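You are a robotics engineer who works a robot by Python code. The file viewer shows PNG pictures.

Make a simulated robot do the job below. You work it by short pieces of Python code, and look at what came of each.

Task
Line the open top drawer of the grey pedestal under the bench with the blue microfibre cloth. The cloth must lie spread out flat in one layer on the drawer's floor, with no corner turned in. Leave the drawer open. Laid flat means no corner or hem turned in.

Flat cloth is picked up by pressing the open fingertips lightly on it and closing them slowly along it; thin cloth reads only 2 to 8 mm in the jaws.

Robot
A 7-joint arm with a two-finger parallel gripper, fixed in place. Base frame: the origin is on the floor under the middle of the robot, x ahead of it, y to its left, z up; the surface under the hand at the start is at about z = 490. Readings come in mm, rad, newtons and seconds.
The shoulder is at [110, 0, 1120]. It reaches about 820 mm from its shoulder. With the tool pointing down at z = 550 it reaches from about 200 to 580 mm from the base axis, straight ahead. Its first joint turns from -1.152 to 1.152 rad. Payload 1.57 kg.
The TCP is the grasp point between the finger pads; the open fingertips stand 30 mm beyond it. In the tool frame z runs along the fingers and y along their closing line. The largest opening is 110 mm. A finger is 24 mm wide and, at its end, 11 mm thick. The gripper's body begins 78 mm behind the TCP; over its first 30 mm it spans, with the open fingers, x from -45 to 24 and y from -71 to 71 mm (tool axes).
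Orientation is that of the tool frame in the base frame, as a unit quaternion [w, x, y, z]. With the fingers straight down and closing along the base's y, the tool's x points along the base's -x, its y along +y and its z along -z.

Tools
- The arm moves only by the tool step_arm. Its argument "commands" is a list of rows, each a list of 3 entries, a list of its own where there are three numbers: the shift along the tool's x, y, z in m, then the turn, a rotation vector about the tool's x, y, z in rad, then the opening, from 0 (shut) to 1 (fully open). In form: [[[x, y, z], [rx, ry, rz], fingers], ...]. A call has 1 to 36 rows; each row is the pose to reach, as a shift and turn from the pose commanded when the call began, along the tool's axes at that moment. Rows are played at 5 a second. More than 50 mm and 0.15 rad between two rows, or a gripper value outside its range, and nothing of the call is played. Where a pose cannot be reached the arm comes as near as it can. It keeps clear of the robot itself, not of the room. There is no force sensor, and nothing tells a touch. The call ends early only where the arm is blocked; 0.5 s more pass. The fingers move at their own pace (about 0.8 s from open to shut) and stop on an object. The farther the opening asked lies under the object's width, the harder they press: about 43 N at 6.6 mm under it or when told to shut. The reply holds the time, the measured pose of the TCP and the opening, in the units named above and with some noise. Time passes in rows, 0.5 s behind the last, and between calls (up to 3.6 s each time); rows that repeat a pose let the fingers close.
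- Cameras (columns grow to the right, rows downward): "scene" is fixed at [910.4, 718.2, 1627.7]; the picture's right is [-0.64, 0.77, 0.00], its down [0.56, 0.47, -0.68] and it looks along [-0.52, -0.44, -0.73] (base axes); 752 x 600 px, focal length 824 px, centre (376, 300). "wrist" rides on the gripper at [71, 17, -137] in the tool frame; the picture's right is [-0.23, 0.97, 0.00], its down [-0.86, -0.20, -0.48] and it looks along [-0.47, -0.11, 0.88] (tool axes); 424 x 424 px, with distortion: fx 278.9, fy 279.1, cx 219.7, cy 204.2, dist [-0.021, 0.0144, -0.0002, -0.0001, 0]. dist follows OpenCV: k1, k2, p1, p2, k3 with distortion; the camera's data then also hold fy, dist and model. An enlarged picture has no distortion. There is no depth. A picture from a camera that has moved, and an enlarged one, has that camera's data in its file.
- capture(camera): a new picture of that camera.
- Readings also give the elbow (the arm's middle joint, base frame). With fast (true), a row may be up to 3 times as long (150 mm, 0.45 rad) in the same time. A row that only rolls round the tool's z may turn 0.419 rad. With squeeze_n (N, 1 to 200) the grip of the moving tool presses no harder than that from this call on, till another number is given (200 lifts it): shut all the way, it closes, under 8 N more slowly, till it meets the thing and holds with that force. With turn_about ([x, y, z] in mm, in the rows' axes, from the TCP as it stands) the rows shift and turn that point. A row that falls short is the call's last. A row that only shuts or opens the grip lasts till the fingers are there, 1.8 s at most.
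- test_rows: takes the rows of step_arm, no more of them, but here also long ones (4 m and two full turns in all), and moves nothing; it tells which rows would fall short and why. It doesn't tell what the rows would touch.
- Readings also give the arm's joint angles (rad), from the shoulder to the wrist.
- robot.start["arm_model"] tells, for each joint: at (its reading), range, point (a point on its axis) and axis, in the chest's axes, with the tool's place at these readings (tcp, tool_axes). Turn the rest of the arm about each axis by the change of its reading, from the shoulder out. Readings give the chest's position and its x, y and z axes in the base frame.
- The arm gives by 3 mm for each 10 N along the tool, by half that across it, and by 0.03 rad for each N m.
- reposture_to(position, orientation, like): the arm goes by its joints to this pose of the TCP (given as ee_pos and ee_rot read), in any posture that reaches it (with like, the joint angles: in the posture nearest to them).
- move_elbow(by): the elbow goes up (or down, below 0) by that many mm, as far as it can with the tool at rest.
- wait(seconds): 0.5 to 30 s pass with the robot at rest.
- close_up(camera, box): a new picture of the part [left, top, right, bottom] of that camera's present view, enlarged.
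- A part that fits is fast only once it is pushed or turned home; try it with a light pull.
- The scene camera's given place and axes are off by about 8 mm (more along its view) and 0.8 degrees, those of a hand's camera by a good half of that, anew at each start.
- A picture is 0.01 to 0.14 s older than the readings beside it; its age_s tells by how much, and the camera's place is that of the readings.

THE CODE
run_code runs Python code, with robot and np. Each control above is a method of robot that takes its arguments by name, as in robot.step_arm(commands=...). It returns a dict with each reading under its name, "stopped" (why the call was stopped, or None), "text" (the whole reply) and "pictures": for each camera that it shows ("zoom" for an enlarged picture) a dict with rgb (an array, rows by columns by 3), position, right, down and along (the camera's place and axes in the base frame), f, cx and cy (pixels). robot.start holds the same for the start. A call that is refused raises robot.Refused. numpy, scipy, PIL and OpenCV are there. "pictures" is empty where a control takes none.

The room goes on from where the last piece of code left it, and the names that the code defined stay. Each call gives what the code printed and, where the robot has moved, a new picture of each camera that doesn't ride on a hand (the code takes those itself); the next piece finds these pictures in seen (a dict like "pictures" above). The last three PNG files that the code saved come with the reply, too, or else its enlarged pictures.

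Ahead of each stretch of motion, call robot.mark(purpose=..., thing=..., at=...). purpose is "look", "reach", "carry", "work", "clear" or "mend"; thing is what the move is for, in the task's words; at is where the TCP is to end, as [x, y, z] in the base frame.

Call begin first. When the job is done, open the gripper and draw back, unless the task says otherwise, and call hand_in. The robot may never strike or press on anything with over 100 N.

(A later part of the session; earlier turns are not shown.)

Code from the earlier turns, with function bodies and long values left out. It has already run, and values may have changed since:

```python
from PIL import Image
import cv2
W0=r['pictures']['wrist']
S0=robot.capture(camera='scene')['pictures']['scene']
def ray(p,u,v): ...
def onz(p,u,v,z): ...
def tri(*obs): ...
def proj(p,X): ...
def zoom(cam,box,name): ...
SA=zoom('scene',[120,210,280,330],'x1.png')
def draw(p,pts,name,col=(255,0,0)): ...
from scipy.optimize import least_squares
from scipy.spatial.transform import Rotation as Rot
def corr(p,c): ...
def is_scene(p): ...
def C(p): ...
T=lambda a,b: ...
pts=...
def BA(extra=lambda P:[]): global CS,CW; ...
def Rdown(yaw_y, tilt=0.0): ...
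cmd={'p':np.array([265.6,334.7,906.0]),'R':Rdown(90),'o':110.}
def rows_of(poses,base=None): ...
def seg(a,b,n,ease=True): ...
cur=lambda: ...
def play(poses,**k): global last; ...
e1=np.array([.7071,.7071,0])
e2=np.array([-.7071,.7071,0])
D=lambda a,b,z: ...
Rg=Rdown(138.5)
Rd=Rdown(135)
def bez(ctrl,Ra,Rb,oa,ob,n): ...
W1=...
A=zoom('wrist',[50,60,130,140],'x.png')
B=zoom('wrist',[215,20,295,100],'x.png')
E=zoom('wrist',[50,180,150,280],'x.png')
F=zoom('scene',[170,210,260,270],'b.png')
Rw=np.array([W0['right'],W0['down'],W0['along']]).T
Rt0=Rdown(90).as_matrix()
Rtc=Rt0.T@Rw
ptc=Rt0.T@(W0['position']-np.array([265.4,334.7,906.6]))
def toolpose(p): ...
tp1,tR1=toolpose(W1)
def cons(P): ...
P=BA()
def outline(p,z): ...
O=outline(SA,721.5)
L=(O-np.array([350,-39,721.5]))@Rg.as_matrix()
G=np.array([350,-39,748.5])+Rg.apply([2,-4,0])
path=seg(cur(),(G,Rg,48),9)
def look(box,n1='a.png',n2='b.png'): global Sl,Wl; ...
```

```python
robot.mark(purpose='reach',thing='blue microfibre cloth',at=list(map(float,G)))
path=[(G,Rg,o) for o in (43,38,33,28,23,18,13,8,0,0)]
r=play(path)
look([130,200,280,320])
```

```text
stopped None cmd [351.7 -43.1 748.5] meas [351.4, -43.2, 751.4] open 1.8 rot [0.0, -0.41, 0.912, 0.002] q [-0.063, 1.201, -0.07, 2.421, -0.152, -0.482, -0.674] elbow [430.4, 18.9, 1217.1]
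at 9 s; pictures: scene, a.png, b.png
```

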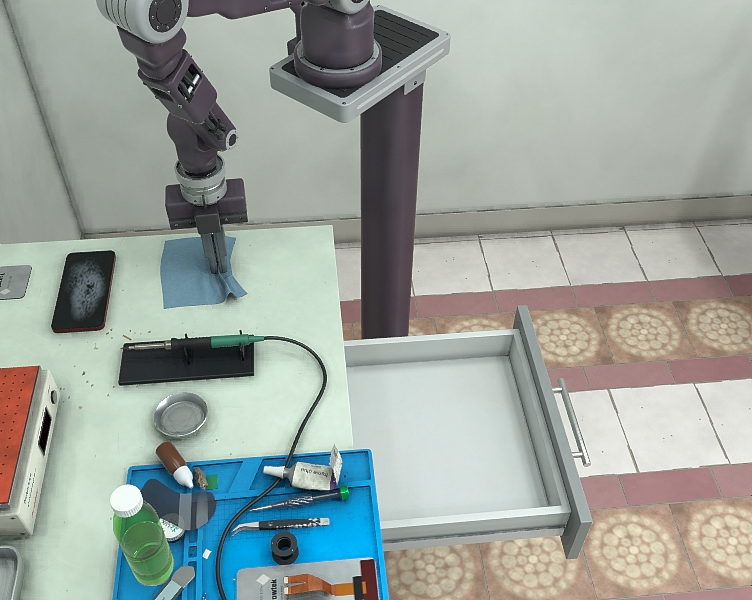

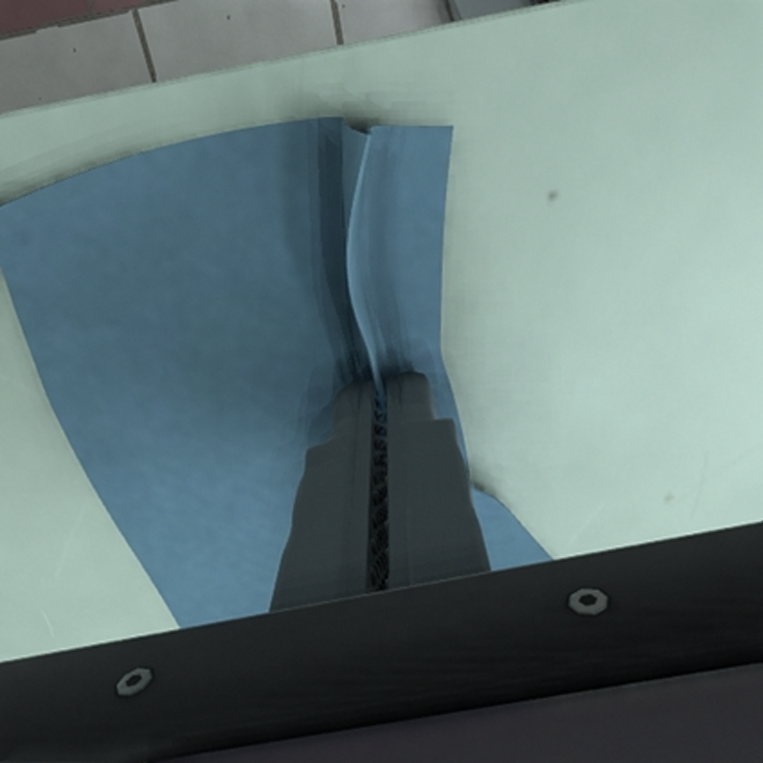

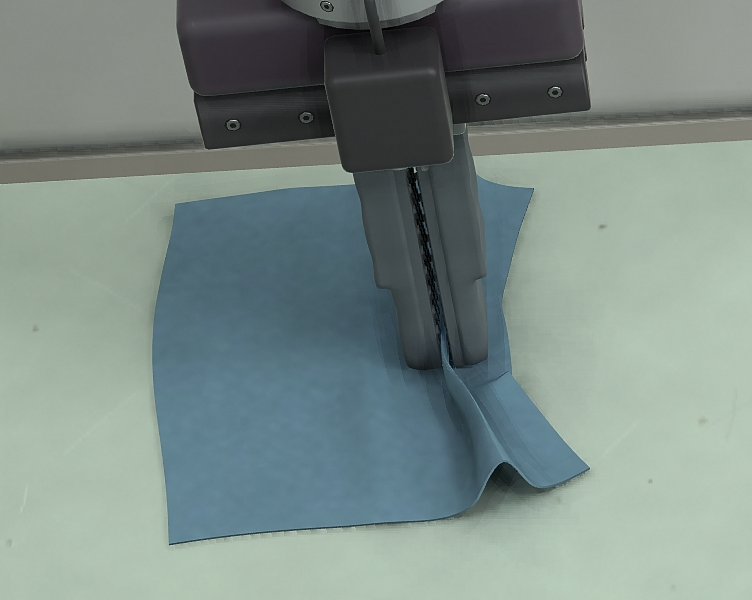

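```python
Lp=np.array([352,0,880.])
path=bez([G,G+[0,0,80],Lp],Rg,Rg,0,0,12)
t=robot.test_rows(commands=rows_of(path))['text'];print(t)
if 'every row' in t:
    robot.mark(purpose='carry',thing='blue microfibre cloth',at=list(map(float,D(414,120,521))))
    r=play(path)
    look([130,150,320,320])
```

```text
every row is in reach
stopped None cmd [352.   0. 880.] meas [350.1, -0.9, 880.5] open 1.8 rot [0.0, -0.41, 0.912, 0.001] q [-0.195, 0.689, -0.016, 2.574, -0.113, -0.122, -0.552] elbow [340.5, 47.8, 1364.9]
at 13 s; pictures: scene, a.png, b.png
```

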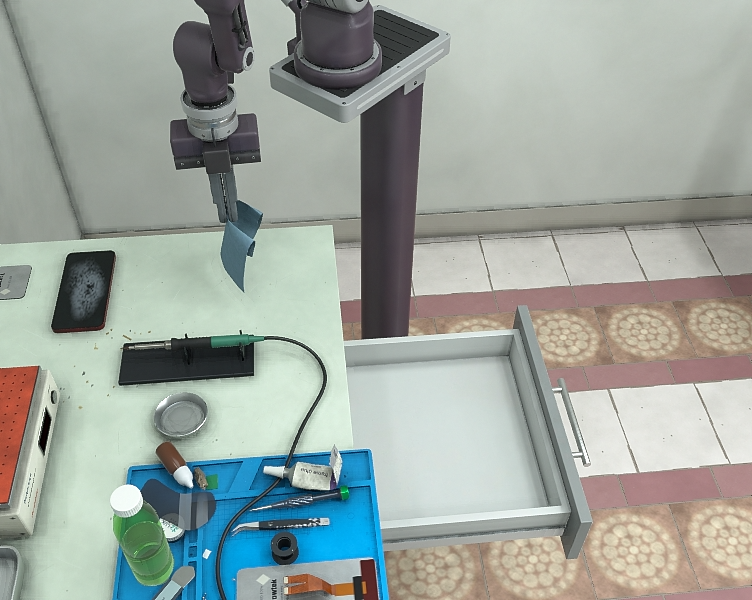

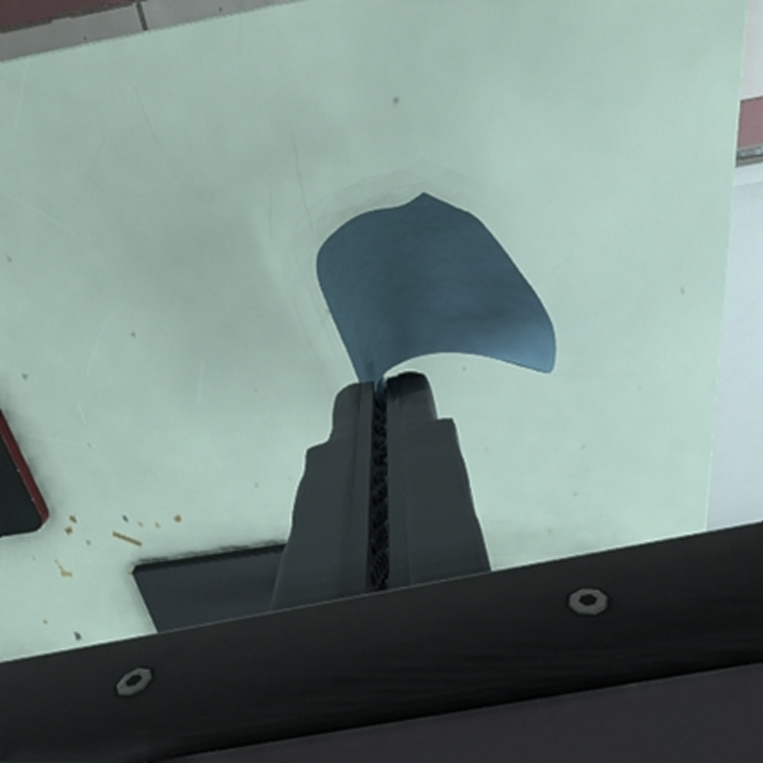

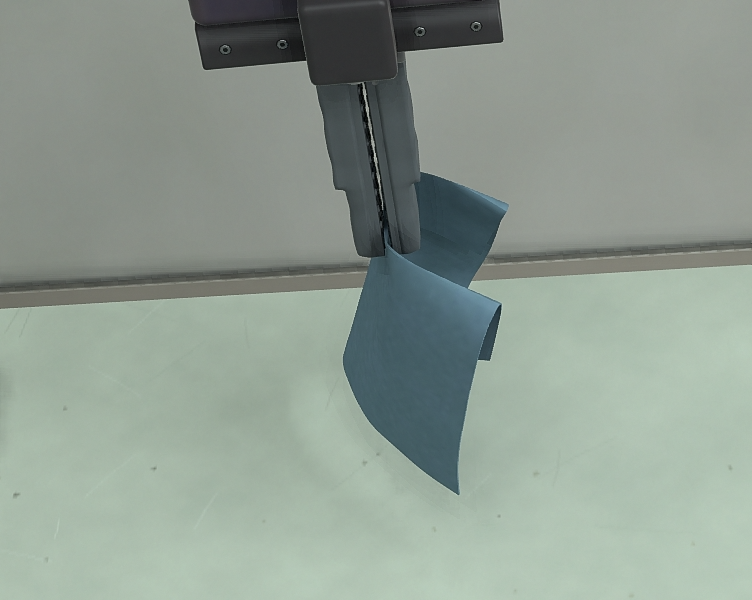

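```python
H1=zoom('scene',[195,190,295,300],'a.png')
H2=zoom('wrist',[170,60,310,200],'b.png')
Image.fromarray(cv2.resize(H2['rgb'],None,fx=2,fy=2,interpolation=cv2.INTER_CUBIC)).save('b.png')
tpH,tRH=toolpose(H2);print(tpH)
```

```text
[350.2  -1.9 880.4]
at 15 s; pictures: a.png, b.png
```

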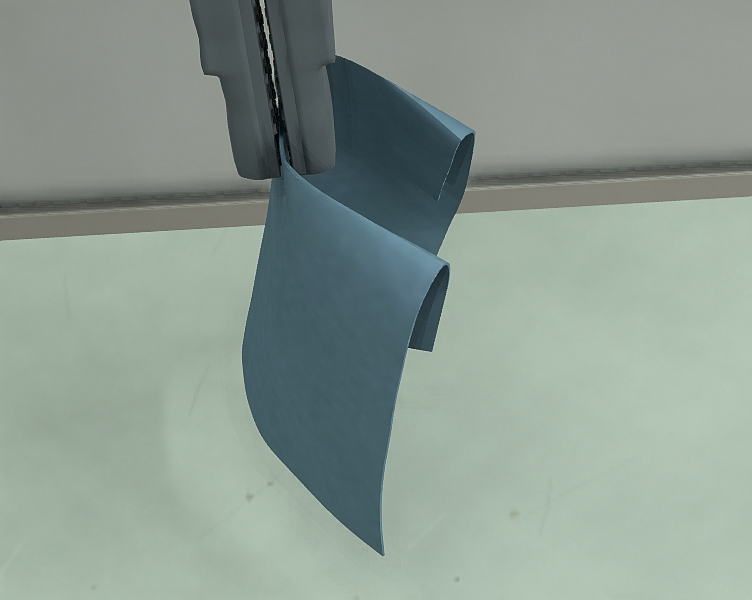

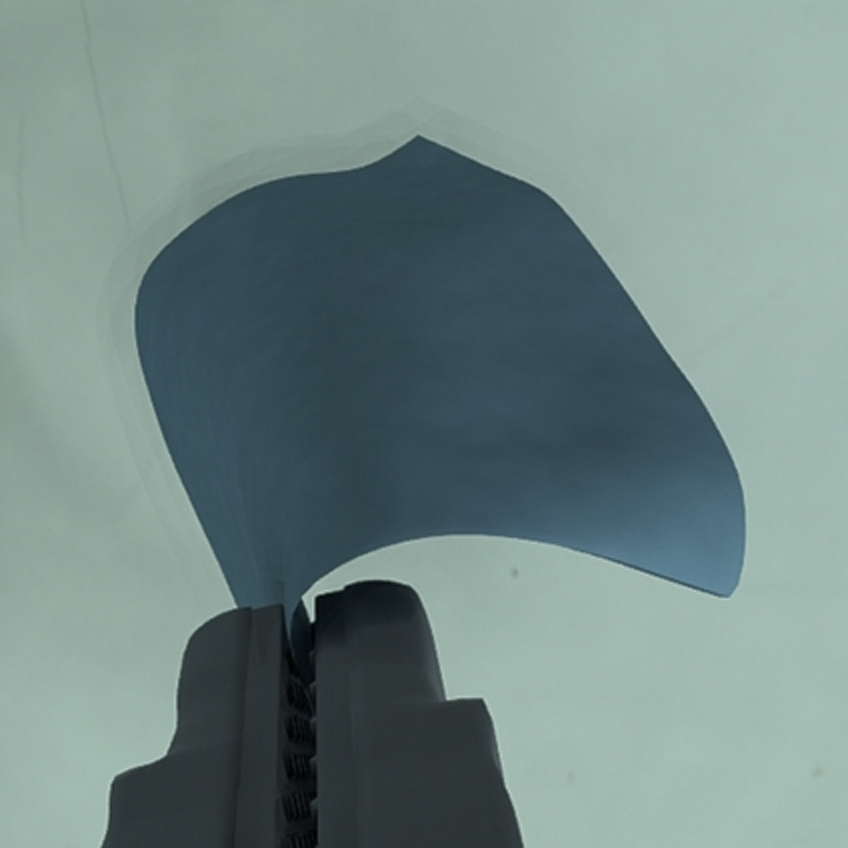

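```python
def intool(X,tp=None,tR=None):
    return tRH.T@(X-tpH)-[0,0,30]
X,e=tri((C(H1),473,132),(C(H2),364,298));print('far ridge end',intool(X),e)
for zz in (70,80,90,100,110):
    print(zz,'near bottom corner',intool(onz(C(H1),384,555,850-zz)),'far bottom corner',intool(onz(C(H2),209.5,67.5,850-zz)),'mid',intool(onz(C(H1),243,360,850-zz)))
for zz in (0,10,20,30,40,50):
    print(zz,'near ridge end',intool(onz(C(H1),447,263,850-zz)),'near short corner',intool(onz(C(H1),432,351,850-zz)),'far short corner',intool(onz(C(H1),439,200,850-zz)))
for p,u,v in[(Wl,745/1.8,0),(Wl,707/1.8,525/1.8),(S0,333,226),(S0,352,450)]:
    X=onz(C(p),u,v,720.4);print('bench edge',X@e1,X@e2)
for k in('fl_1','fl_2','pan_i'):print(k,P[k]@e1,P[k]@e2,P[k][2])
```

```text
far ridge end [ 0.8 46.8  2.8] [1.8, 1.8]
70 near bottom corner [-83.2  13.1  70.8] far bottom corner [46.4 24.2 70.4] mid [ -3.9 -20.8  70.4]
80 near bottom corner [-73.5  12.5  80.8] far bottom corner [45.5 24.6 80.4] mid [  6.8 -21.8  80.3]
90 near bottom corner [-63.7  11.9  90.7] far bottom corner [44.5 24.9 90.4] mid [ 17.5 -22.8  90.3]
100 near bottom corner [-53.9  11.3 100.7] far bottom corner [ 43.5  25.3 100.4] mid [ 28.2 -23.8 100.2]
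110 near bottom corner [-44.1  10.7 110.7] far bottom corner [ 42.5  25.7 110.4] mid [ 38.9 -24.8 110.2]
0 near ridge end [-50.9  38.7   0.8] near short corner [-82.8  33.    0.9] far short corner [-26.6  38.2   0.7]
10 near ridge end [-39.9  38.4  10.8] near short corner [-72.1  32.6  10.9] far short corner [-15.2  37.8  10.7]
20 near ridge end [-28.8  38.   20.8] near short corner [-61.5  32.2  20.8] far short corner [-3.9 37.5 20.7]
30 near ridge end [-17.7  37.7  30.7] near short corner [-50.8  31.7  30.8] far short corner [ 7.5 37.2 30.6]
40 near ridge end [-6.7 37.4 40.7] near short corner [-40.2  31.3  40.8] far short corner [18.9 36.8 40.6]
50 near ridge end [ 4.4 37.  50.6] near short corner [-29.5  30.9  50.7] far short corner [30.2 36.5 50.5]
bench edge 157.80158799505094 -99.11205229518711
bench edge 390.262013179401 -97.29385683731638
bench edge 133.71018685752367 -96.81353168571059
bench edge 566.7768882031755 -99.09117670579843
fl_1 579.1586889303138 203.3598950915617 490.242956838143
fl_2 248.9313221556686 202.86422186184004 490.24339844932905
pan_i 621.3589660843751 216.46799925727245 573.9751461469089
at 15 s; pictures: none, as the robot has not moved
```

```python
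from scipy.interpolate import CubicSpline
def spline(ws,Ra,Rb,oa,ob,n):
    ws=np.array(ws,float);d=np.r_[0,np.cumsum(np.linalg.norm(np.diff(ws,axis=0),axis=1))];cs=CubicSpline(d/d[-1],ws,bc_type='natural')
    rv=(Ra.inv()*Rb).as_rotvec();out=[]
    for i in range(1,n+1):
        s=.5-.5*np.cos(np.pi*i/n);out.append((cs(s),Ra*Rot.from_rotvec(rv*s),oa+(ob-oa)*s))
    return out
A0=D(412,0,632)
path=spline([cmd['p'],D(320,-172,897),D(385,-75,888),D(410,-12,820),D(412,0,730),A0],Rg,Rd,0,0,26)
for p,_,_ in path: print(round(p@e1),round(p@e2),round(p[2]),end=' | ')
t=robot.test_rows(commands=rows_of(path))['text'];print(t)
if 'every row' in t:
    robot.mark(purpose='carry',thing='blue microfibre cloth',at=list(map(float,D(412,120,521))))
    r=play(path)
    look([330,320,530,500])
```

```text
250 -248 880 | 254 -244 881 | 260 -237 883 | 269 -229 885 | 279 -217 888 | 292 -204 891 | 307 -188 894 | 322 -169 897 | 339 -148 900 | 355 -125 900 | 371 -100 897 | 385 -75 888 | 396 -51 872 | 404 -29 850 | 409 -14 824 | 412 -5 796 | 412 -1 769 | 412 0 742 | 412 0 717 | 412 0 696 | 412 0 677 | 412 0 661 | 412 0 648 | 412 0 639 | 412 0 634 | 412 0 632 | would fall short: row 16, 17, 18, 19, 20, 21, 22, 23, 24, 25, 26 (row 16: joint 1 at its end (1 is at the shoulder); short by 6.0 mm and 0.017 rad; another posture of the arm reaches the last pose)
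at 15 s; pictures: scene
```

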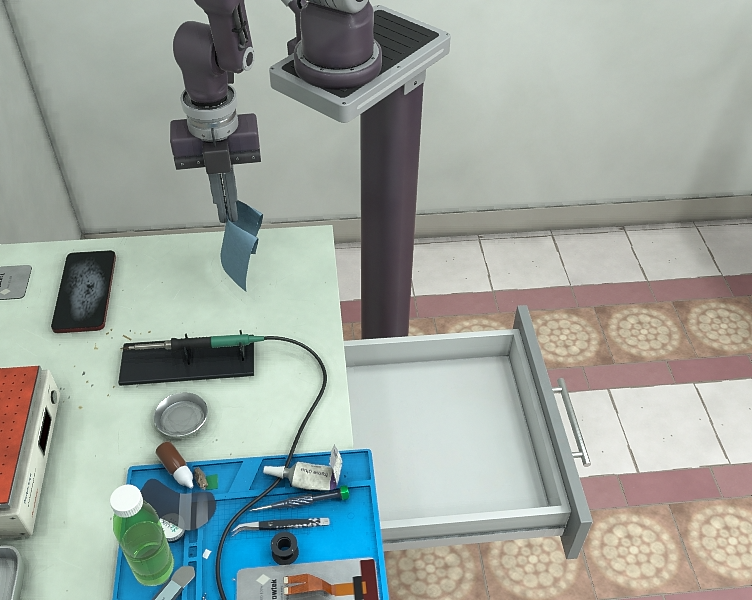

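```python
def tst(path):
    return robot.test_rows(commands=rows_of(path))['text']
tail=lambda a:[(D(a,40,600),Rd,0),(D(a,80,565),Rd,0),(D(a,120,540),Rd,0),(D(a,120,518),Rd,0),(D(a,140,518),Rd,0),(D(a,120,650),Rd,0)]
tp=[(D(330,-120,880),Rd,0),(D(410,0,830),Rd,0),(D(414,15,700),Rd,0),(D(414,15,610),Rd,0),(D(414,125,518),Rd,0),(D(414,125,700),Rd,0),(D(414,60,850),Rd,0)]
print('old',tst(tp))
for name,ws in {'a':[D(320,-172,897),D(385,-75,888),D(410,-12,820),D(412,0,730),A0],
 'b':[D(300,-172,890),D(355,-75,880),D(400,-5,820),D(412,0,730),A0],
 'c':[D(350,-172,897),D(420,-75,888),D(430,-12,820),D(420,0,730),A0],
 'd':[D(320,-172,897),D(385,-75,895),D(412,0,860),D(412,5,730),A0]}.items():
    path=spline([cmd['p']]+ws,Rg,Rd,0,0,26)
    print(name,tst(path+tail(412)))
```

```text
old would fall short: row 3, 4, 5, 6, 7 (row 3: joint 1 at its end (1 is at the shoulder); short by 125.0 mm and 0.0 rad; another posture of the arm reaches the last pose)
a would fall short: row 16, 17, 18, 19, 20, 21, 22, 23, 24, 25, 26, 27, 28, 29, 30, 31, 32 (row 16: joint 1 at its end (1 is at the shoulder); short by 6.0 mm and 0.017 rad; another posture of the arm reaches the last pose)
b would fall short: row 15, 16, 17, 18, 19, 20, 21, 22, 23, 24, 25, 26, 27, 28, 29, 30, 31, 32 (row 15: joint 1 at its end (1 is at the shoulder); short by 19.0 mm and 0.017 rad; another posture of the arm reaches the last pose)
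c would fall short: row 18, 19, 20, 21, 22, 23, 24, 25, 26, 27, 28, 29, 30, 31, 32 (row 18: joint 1 at its end (1 is at the shoulder); short by 28.0 mm and 0.017 rad; another posture of the arm reaches the last pose)
d would fall short: row 16, 17, 18, 19, 20, 21, 22, 23, 24, 25, 26, 27, 28, 29, 30, 31, 32 (row 16: joint 1 at its end (1 is at the shoulder); short by 6.0 mm and 0.0 rad; another posture of the arm reaches the last pose)
at 15 s; pictures: scene
```

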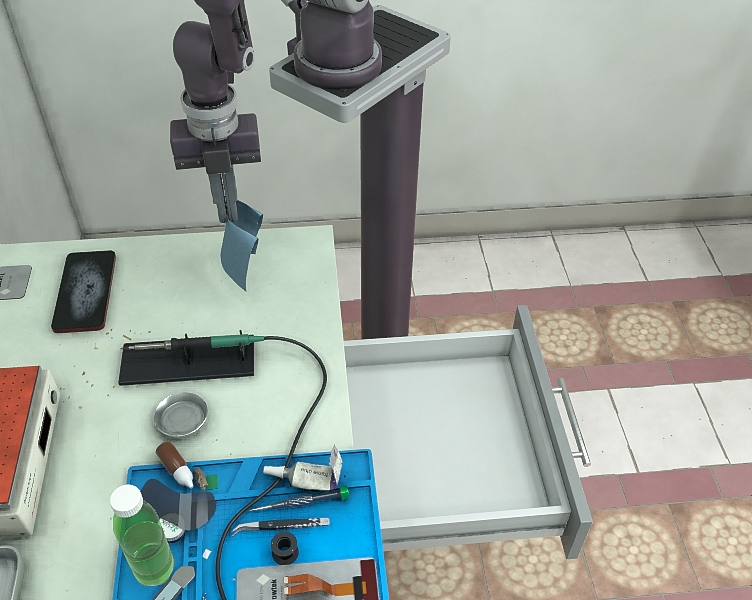

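```python
AM=robot.start['arm_model'];q0=np.array(AM['at']);PT=np.array(AM['point']);AX=np.array(AM['axis']);RG=np.array(AM['range'])
CH=np.array([110,0,1120.])
def fk(q):
    R=np.eye(3);t=np.zeros(3);js=[]
    for i in range(7):
        js.append(R@PT[i]+t+CH)
        Ri=Rot.from_rotvec(AX[i]/np.linalg.norm(AX[i])*(q[i]-q0[i])).as_matrix()
        t=R@(PT[i]-Ri@PT[i])+t;R=R@Ri
    return R@np.array(AM['tcp'])+t+CH,Rot.from_matrix(R@np.array(AM['tool_axes']).T),js
qn=np.array(last['joint angles']);p_,R_,js=fk(qn);print(p_,R_.as_quat(),js[3])
def ik(p,R,qi,j1):
    def f(q):
        a,b,_=fk(q);return np.r_[(a-p),(b*R.inv()).as_rotvec()*300,(q[0]-j1)*100]
    s=least_squares(f,np.clip(qi,RG[:,0]+1e-3,RG[:,1]-1e-3),bounds=(RG[:,0],RG[:,1]));return s.x,s.cost
for nm,p in [('above',D(412,0,850)),('A0',A0),('end',D(412,130,518))]:
    for j1 in(-.4,-.6,-.8,-1.0):
        q,c=ik(p,Rd,[j1,1,.5,2,-.5,0,.6],j1);print(nm,np.round(q,2).tolist(),round(c,2),fk(q)[2][3])
for ws in ([D(340,-150,900),D(420,45,905)],[D(340,-150,900),D(420,100,905)],[D(360,-170,900),D(480,0,900)],[D(320,-150,930),D(400,50,930)]):
    print(tst([(w,Rd,0) for w in ws]+[(D(412,10,760),Rd,0),(A0,Rd,0)]+tail(412)))
```

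```text
[351.4  -1.5 880.3] [-0.4  0.9  0.   0. ] [ 340.3   45.  1362.5]
above [-0.4, 1.06, 0.87, 2.3, -1.59, 0.73, 1.73] 0.0 [ 380.6  136.8 1268.2]
above [-0.6, 0.92, 0.57, 2.3, -1.55, 0.44, 1.73] 0.0 [ 333.5  170.5 1306.8]
above [-0.8, 0.85, 0.3, 2.3, -1.48, 0.23, 1.7] 0.0 [ 291.6  198.5 1323.8]
above [-1.0, 0.83, 0.1, 2.28, -1.08, 0.09, 1.36] 0.0 [ 251.   224.7 1328.5]
A0 [-0.4, 1.78, 0.86, 1.53, 1.32, -0.87, -1.82] 0.0 [ 401.4  145.3 1031.3]
A0 [-0.6, 1.63, 0.54, 1.53, 1.54, -0.54, -1.75] 0.0 [ 378.4  200.4 1078.4]
A0 [-0.8, 1.54, 0.22, 1.54, 1.85, -0.23, -1.84] 0.0 [ 340.6  245.9 1104.2]
A0 [-1.09, 1.51, 0.02, 1.63, 0.64, -0.01, -0.33] 60.13 [ 265.6  299.4 1113.3]
end [-0.76, 2.06, 0.8, 1.36, -2.07, 0.77, 1.75] 852.84 [305.8 212.4 945.5]
end [-0.81, 2.06, 0.79, 1.32, -2.02, 0.75, 1.74] 288.15 [295.6 221.2 945.3]
end [-0.86, 2.06, 0.78, 1.26, -1.97, 0.73, 1.72] 24.1 [283.9 230.3 945.1]
end [-1.0, 1.97, 0.55, 1.25, -1.8, 0.52, 1.82] 0.0 [261.2 261.5 969.5]
would fall short: row 3 (row 3: joint 1 at its end (1 is at the shoulder); short by 63.0 mm and 0.017 rad; another posture of the arm reaches the last pose)
every row is in reach
would fall short: row 3, 4, 5, 6, 7, 8, 9, 10 (row 3: joint 1 at its end (1 is at the shoulder); short by 34.0 mm and 0.0 rad; another posture of the arm reaches the last pose)
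every row is in reach
at 15 s; pictures: scene
```

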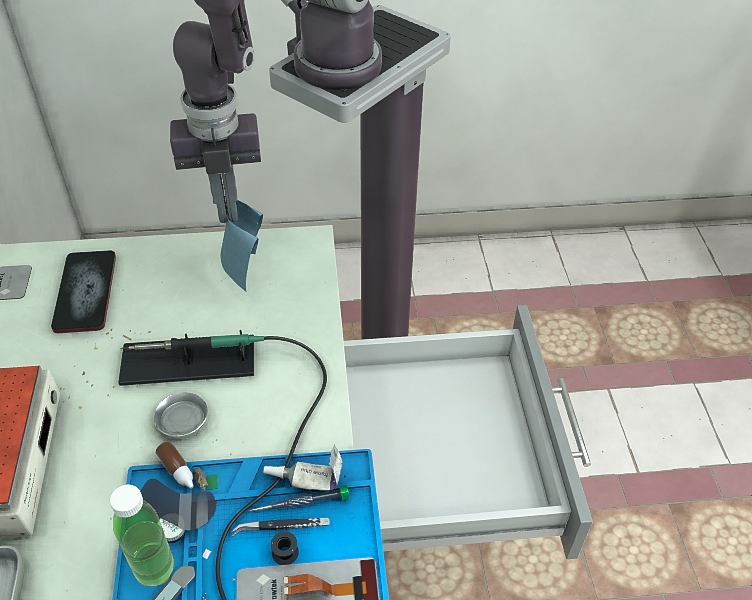

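```python
cands={'a':[D(315,-160,922),D(380,-50,925),D(408,10,860),D(412,5,740),A0],
 'b':[D(315,-160,925),D(375,-50,935),D(405,25,880),D(412,8,750),A0],
 'c':[D(310,-160,915),D(370,-50,915),D(400,20,860),D(412,8,750),A0],
 'd':[D(310,-160,930),D(370,-40,945),D(400,40,900),D(412,15,760),A0]}
PP={}
for name,ws in cands.items():
    PP[name]=spline([cmd['p']]+ws,Rg,Rd,0,0,28)
    try: print(name,tst(PP[name]+tail(412)))
    except Exception as e: print(name,e)
```

```text
a would fall short: row 17, 18, 19, 20, 21, 22, 23, 24, 25, 26, 27, 28, 29, 30, 31, 32, 33, 34 (row 17: joint 1 at its end (1 is at the shoulder); short by 3.0 mm and 0.017 rad; another posture of the arm reaches the last pose)
b would fall short: row 18 (row 18: joint 1 at its end (1 is at the shoulder); short by 26.0 mm and 0.0 rad; another posture of the arm reaches the last pose)
c would fall short: row 17 (row 17: joint 1 at its end (1 is at the shoulder); short by 14.0 mm and 0.017 rad; another posture of the arm reaches the last pose)
d every row is in reach
at 15 s; pictures: scene
```

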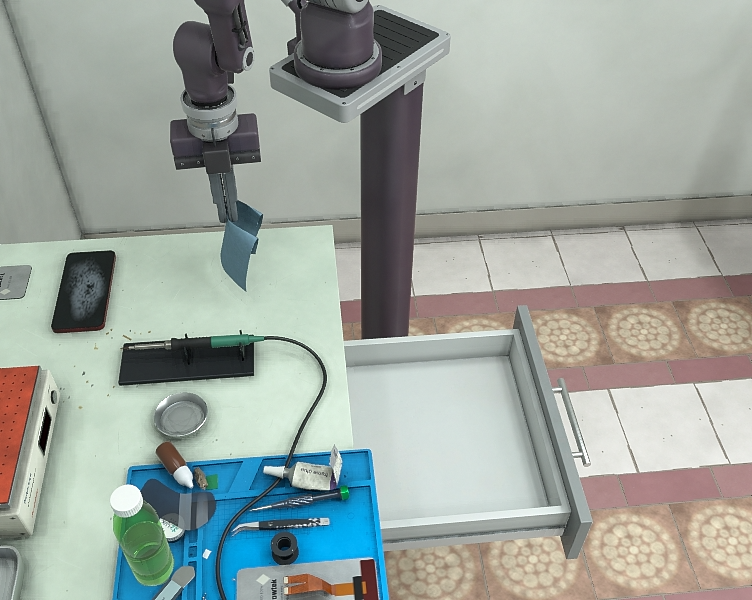

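```python
path=spline([cmd['p'],D(310,-160,930),D(370,-40,945),D(402,46,900),D(412,22,760),A0],Rg,Rd,0,0,30)
for p,_,_ in path: print(round(p@e1),round(p@e2),round(p[2]),end=' | ')
t=tst(path+tail(412));print(t)
if 'every row' in t:
    robot.mark(purpose='carry',thing='blue microfibre cloth',at=list(map(float,D(412,120,521))))
    r=play(path)
    print(r['text'])
    look([330,320,530,500])
```

```text
250 -248 881 | 253 -244 883 | 257 -238 887 | 263 -229 893 | 271 -218 899 | 280 -205 907 | 291 -190 916 | 303 -172 925 | 315 -152 933 | 328 -129 941 | 342 -104 946 | 355 -76 948 | 368 -45 946 | 380 -12 939 | 391 19 925 | 400 42 906 | 406 52 881 | 410 51 852 | 411 43 820 | 412 32 789 | 412 22 760 | 412 15 733 | 412 10 710 | 412 6 690 | 412 4 672 | 412 3 658 | 412 1 647 | 412 1 639 | 412 0 634 | 412 0 632 | every row is in reach
stopped None cmd [291.3 291.3 632. ] meas [291.5, 290.3, 632.0] open 1.8 rot [0.002, -0.383, 0.924, -0.001] q [-0.67, 1.562, 0.319, 1.885, -2.304, 0.442, 2.241] elbow [368.2, 216.7, 1096.1]
t: 21.6
ee_pos: [291.5, 290.3, 632.0]
ee_rot: [0.002, -0.383, 0.924, -0.001]
opening: 1.8
joint angles: [-0.67, 1.562, 0.319, 1.885, -2.304, 0.442, 2.241]
elbow: [368.2, 216.7, 1096.1]
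joints allow a turn about the tool's z of: [1.396, -5.934]
chest position: [109.1, 0.6, 1120.6]
chest axes: [[1.0, 0.0, 0.0], [0.0, 1.0, 0.0], [0.0, 0.0, 1.0]]
at 22 s; pictures: scene, a.png, b.png
```

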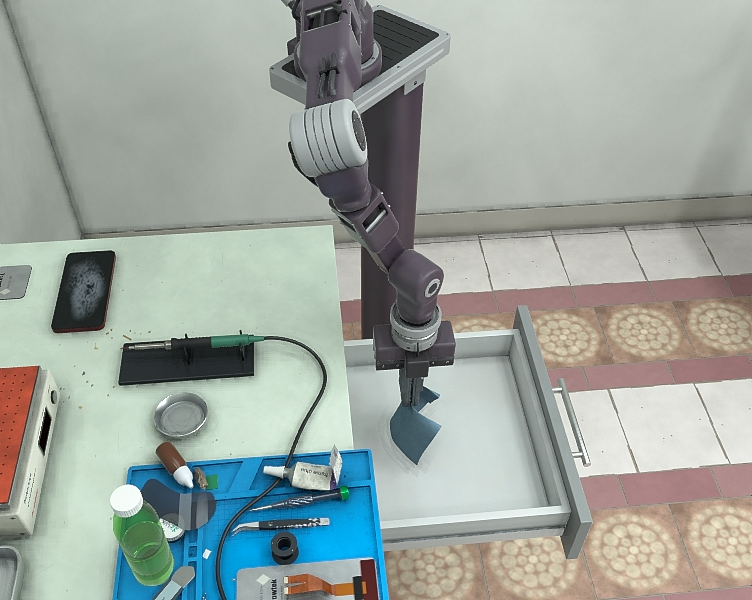

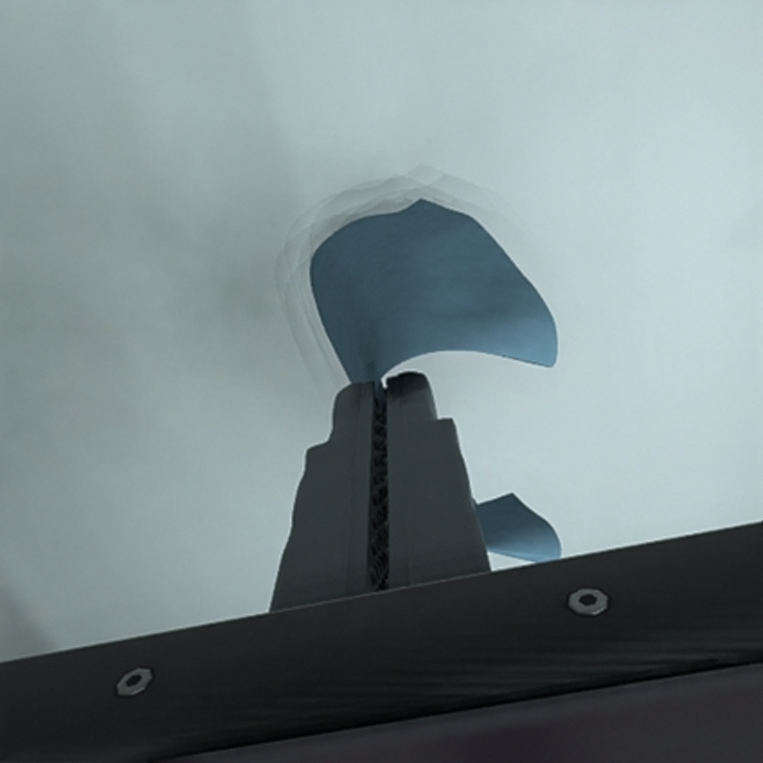

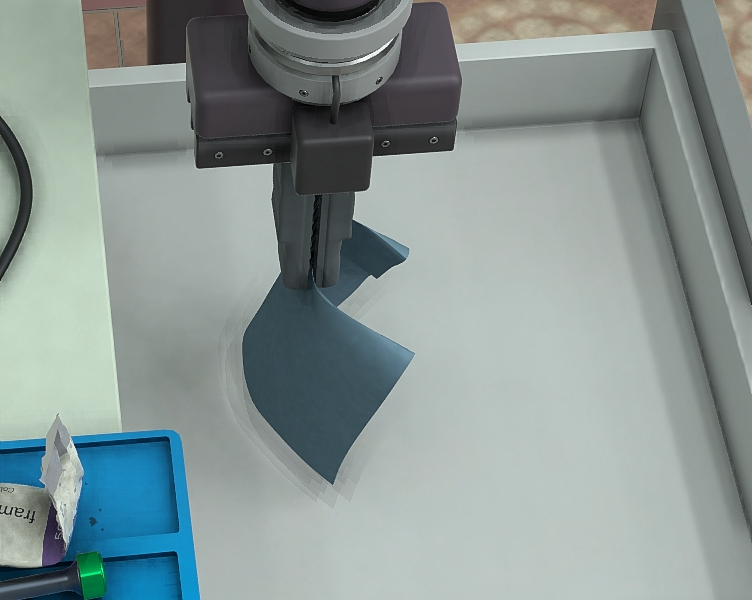

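```python
path=spline([cmd['p'],D(412,12,615),D(412,45,594),D(412,82,572)],Rd,Rd,0,0,12)
t=tst(path+[(D(412,120,540),Rd,0),(D(412,120,518),Rd,0),(D(412,140,518),Rd,0)]);print(t)
if 'every row' in t:
    robot.mark(purpose='carry',thing='blue microfibre cloth',at=list(map(float,D(412,120,521))))
    r=play(path)
    look([380,360,540,500])
```

```text
every row is in reach
stopped None cmd [233.3 349.3 572. ] meas [233.6, 349.0, 572.6] open 1.8 rot [0.002, -0.383, 0.924, -0.001] q [-0.935, 1.733, 0.328, 1.588, -2.075, 0.377, 2.201] elbow [296.6, 268.2, 1039.9]
at 25 s; pictures: scene, a.png, b.png
```

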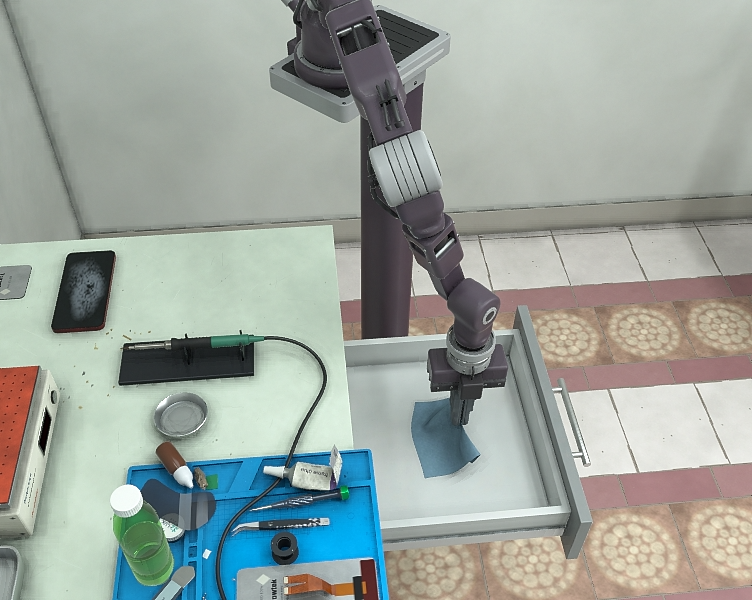

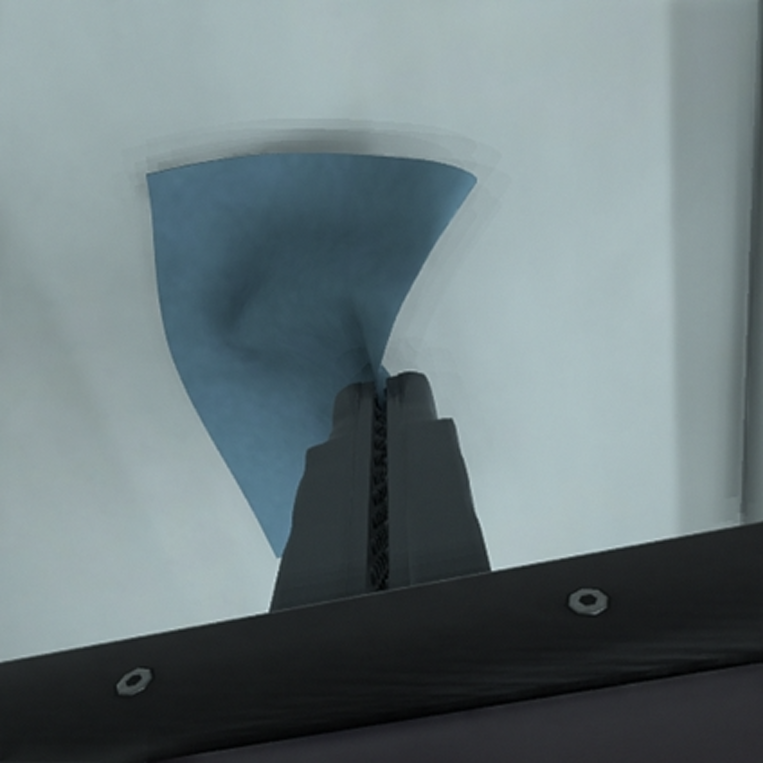

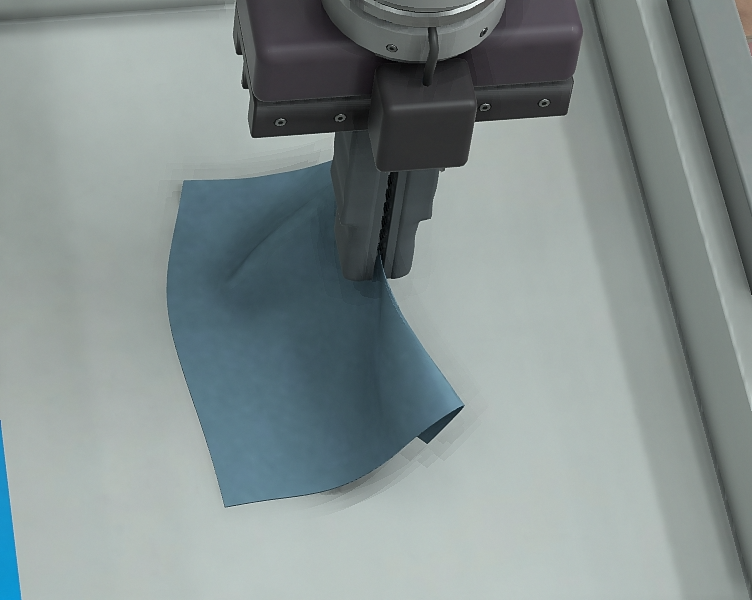

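```python
H1=zoom('scene',[435,410,505,485],'a.png')
H2=zoom('wrist',[170,50,300,180],'b.png')
Image.fromarray(cv2.resize(H2['rgb'],None,fx=2,fy=2,interpolation=cv2.INTER_CUBIC)).save('b.png')
tpH,tRH=toolpose(H2);print(tpH)
for h in (0,10,20,30,40,50):
    print(h,'ridge end',intool(onz(C(Sl),464,405,490+h)),'short corner',intool(onz(C(Sl),427,443,490+h)),'far ridge end',intool(onz(C(Wl),477/1.8,178/1.8,490+h)))
print('back corners',intool(onz(C(Sl),226,506,491)),intool(onz(C(Sl),184,181,491)),intool(onz(C(Wl),147/1.8,174/1.8,491)))
X,e=tri((C(Sl),184,181),(C(Wl),147/1.8,174/1.8));print(X,e)
```

```text
[232.6 349.  573.4]
0 ridge end [-35.2  32.3  53.3] short corner [-50.1  15.5  53.4] far ridge end [49.7 39.6 53.3]
10 ridge end [-41.4  30.1  43.3] short corner [-56.2  13.4  43.4] far ridge end [50.6 38.5 43.3]
20 ridge end [-47.6  27.9  33.3] short corner [-62.3  11.4  33.4] far ridge end [51.5 37.4 33.3]
30 ridge end [-53.7  25.7  23.3] short corner [-68.3   9.4  23.4] far ridge end [52.4 36.3 23.3]
40 ridge end [-59.9  23.5  13.4] short corner [-74.4   7.3  13.4] far ridge end [53.3 35.2 13.3]
50 ridge end [-66.1  21.4   3.4] short corner [-80.4   5.3   3.4] far ridge end [54.2 34.1  3.3]
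back corners [-70.1 -63.   52.5] [ 76.5 -59.   52.4] [ 73.8 -58.7  52.4]
[221.9 254.9 493.3] [0.9, 0.9]
at 25 s; pictures: a.png, b.png
```

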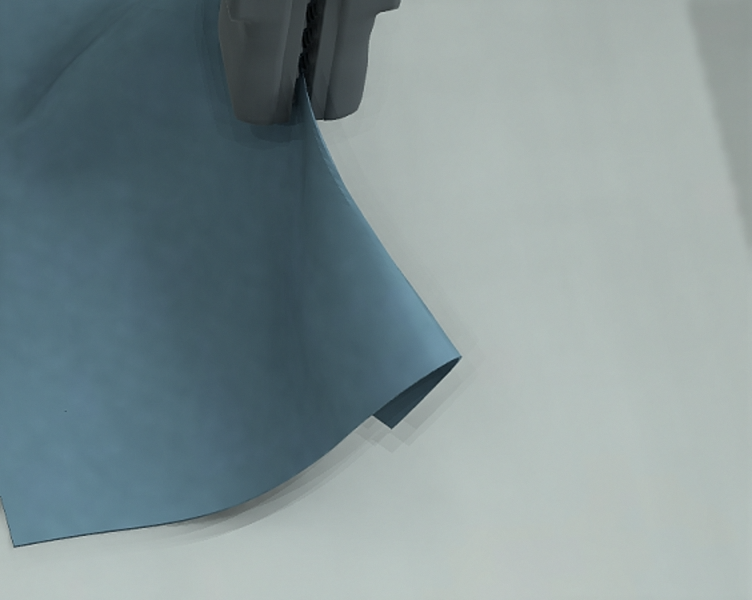

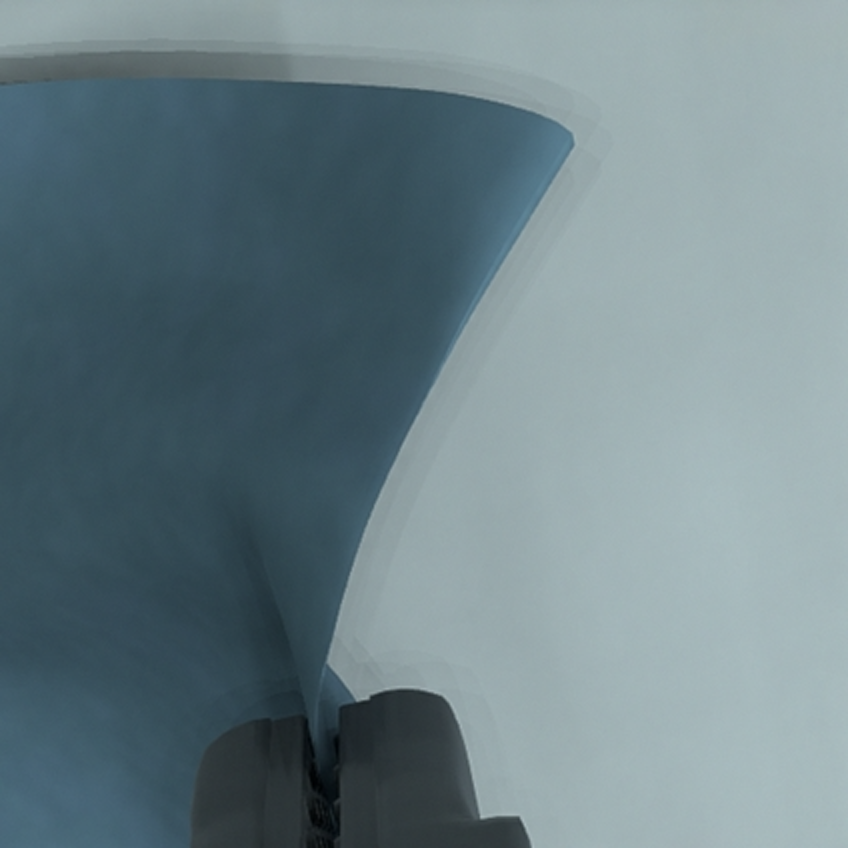

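```python
path=spline([cmd['p'],D(412,68,566),D(412,52,556)],Rd,Rd,0,0,7)
robot.mark(purpose='work',thing='blue microfibre cloth',at=list(map(float,path[-1][0])))
r=play(path)
look([380,370,510,490])
```

```text
stopped None cmd [254.6 328.1 556. ] meas [255.1, 329.0, 555.0] open 1.8 rot [0.002, -0.383, 0.924, -0.001] q [-0.848, 1.78, 0.316, 1.566, -2.161, 0.379, 2.189] elbow [320.5, 246.9, 1025.1]
at 27 s; pictures: scene, a.png, b.png
```

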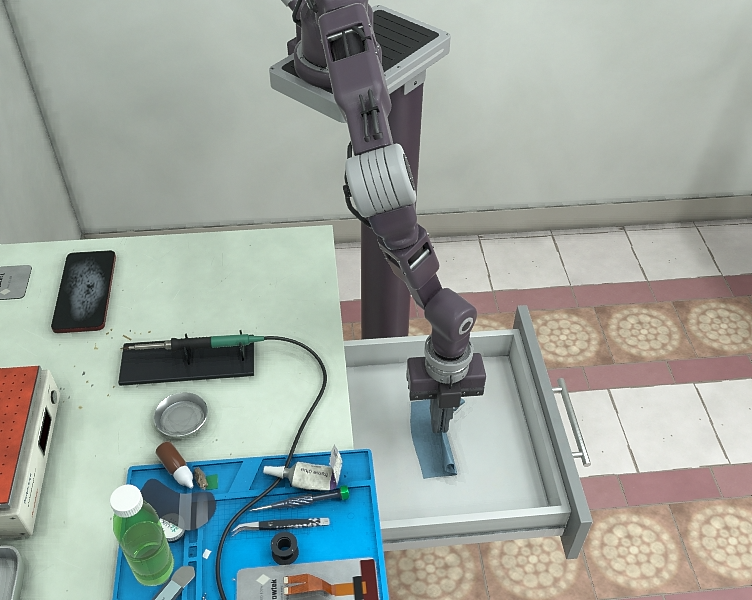

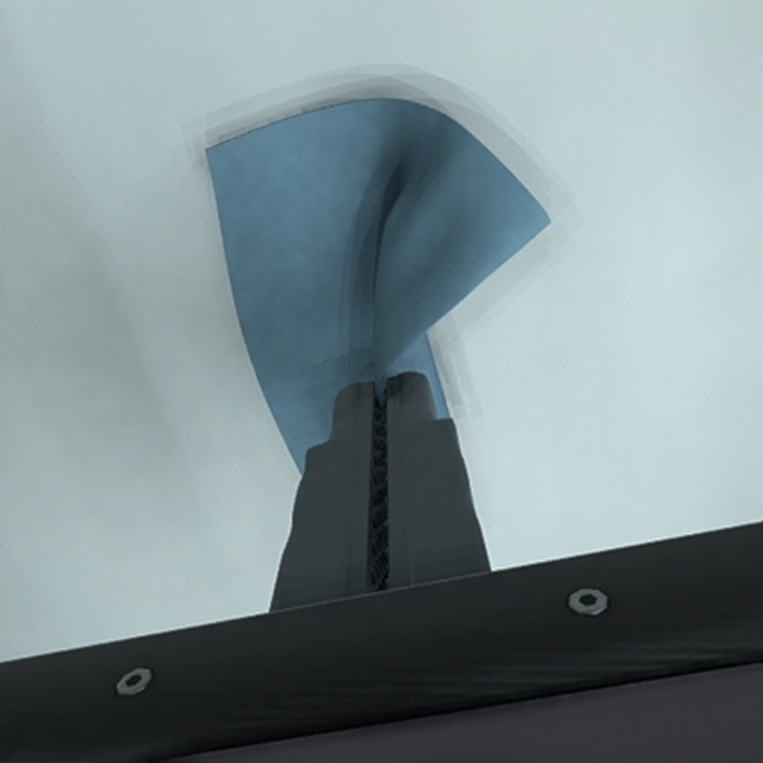

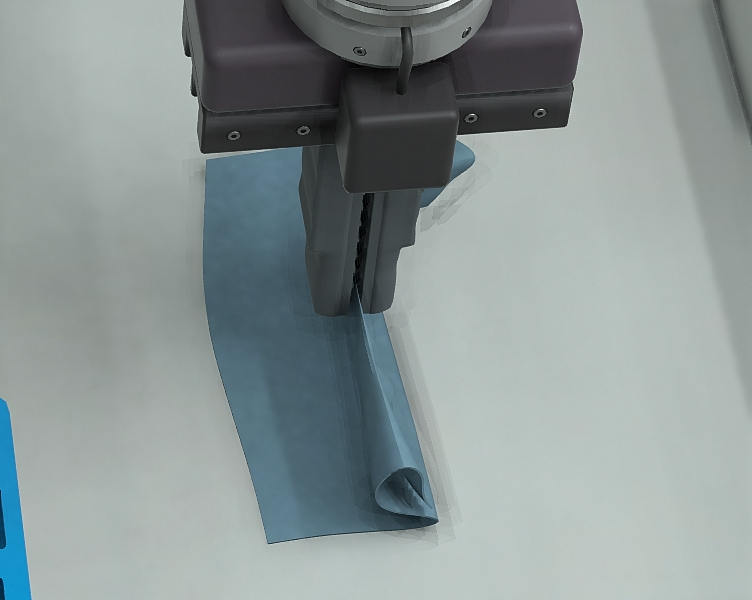

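```python
path=spline([cmd['p'],D(413,85,572),D(416,126,577)],Rd,Rd,0,0,10)
t=tst(path+[(D(416,152,535),Rd,0),(D(416,152,580),Rd,0),(D(416,80,560),Rd,0),(D(416,80,518),Rd,0),(D(416,-20,518),Rd,0),(D(416,0,640),Rd,0)]);print(t)
if 'every row' in t:
    robot.mark(purpose='mend',thing='blue microfibre cloth',at=list(map(float,path[-1][0])))
    r=play(path)
    look([410,365,550,490])
```

```text
every row is in reach
stopped None cmd [205.1 383.2 577. ] meas [205.8, 382.2, 577.7] open 1.8 rot [0.002, -0.383, 0.924, -0.001] q [-0.991, 1.752, 0.461, 1.513, -1.862, 0.476, 2.012] elbow [281.8, 279.2, 1034.2]
at 30 s; pictures: scene, a.png, b.png
```

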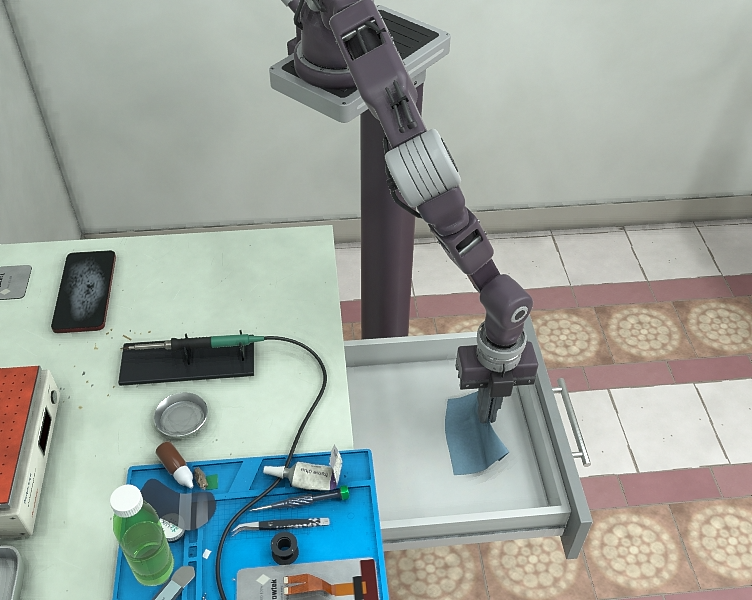

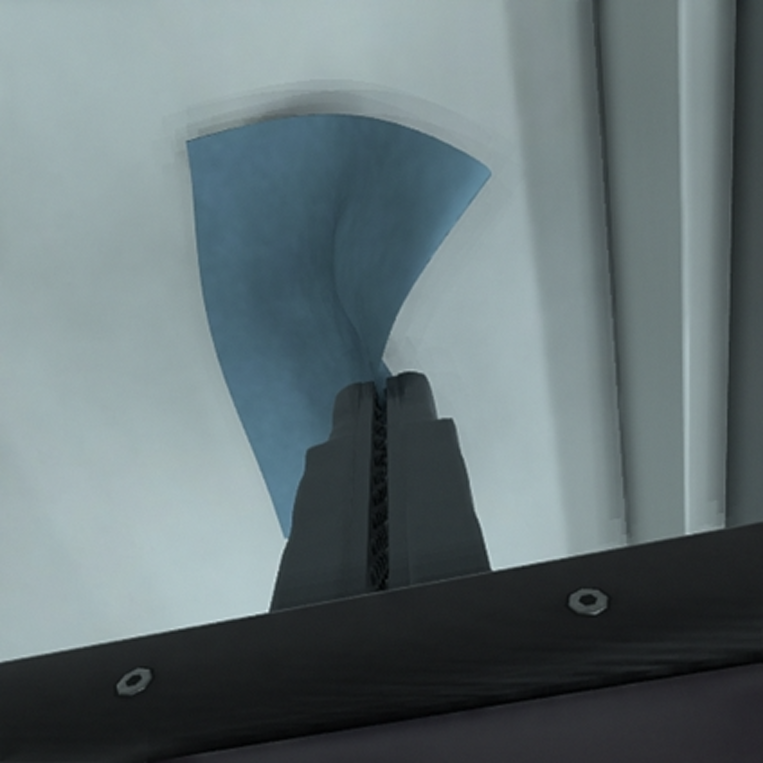

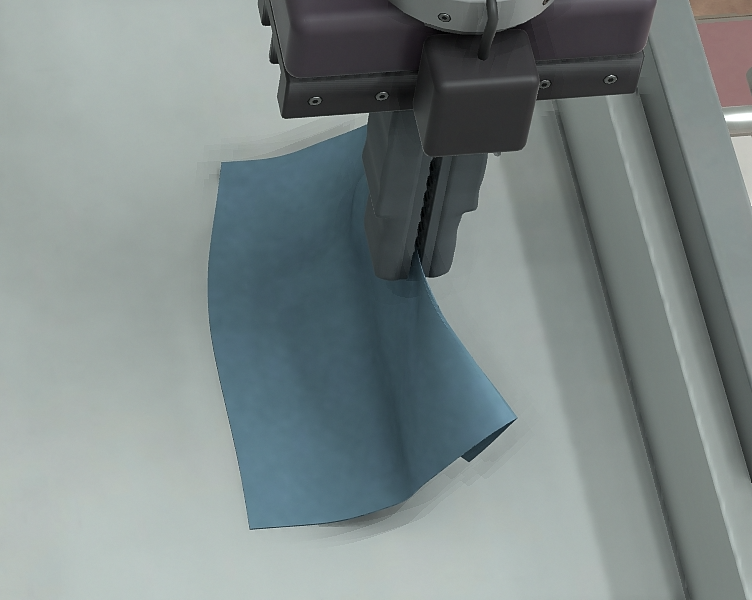

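```python
Pl=D(416,152,533)
path=spline([cmd['p'],D(416,141,557),Pl],Rd,Rd,0,0,8)
robot.mark(purpose='carry',thing='blue microfibre cloth',at=list(map(float,Pl)))
r=play(path)
look([410,365,550,490],'x1.png','a.png')
Pu=D(416,150,585)
robot.mark(purpose='clear',thing='blue microfibre cloth',at=list(map(float,Pu)))
path=[(Pl,Rd,12),(Pl,Rd,24),(Pl,Rd,24)]+seg((Pl,Rd,24),(Pu,Rd,24),6)
r=play(path)
look([420,370,560,490],'b.png','c.png')
```

```text
stopped None cmd [186.7 401.6 533. ] meas [187.1, 402.9, 532.1] open 1.8 rot [0.002, -0.383, 0.924, -0.001] q [-1.042, 1.943, 0.606, 1.225, -1.726, 0.571, 1.765] elbow [253.2, 272.5, 976.2]
stopped None cmd [188.1 400.2 585. ] meas [186.9, 400.3, 585.9] open 24.0 rot [0.002, -0.383, 0.924, -0.001] q [-0.988, 1.782, 0.595, 1.477, -1.812, 0.604, 1.92] elbow [278.5, 278.8, 1026.2]
at 35 s; pictures: scene, a.png, b.png, c.png
```

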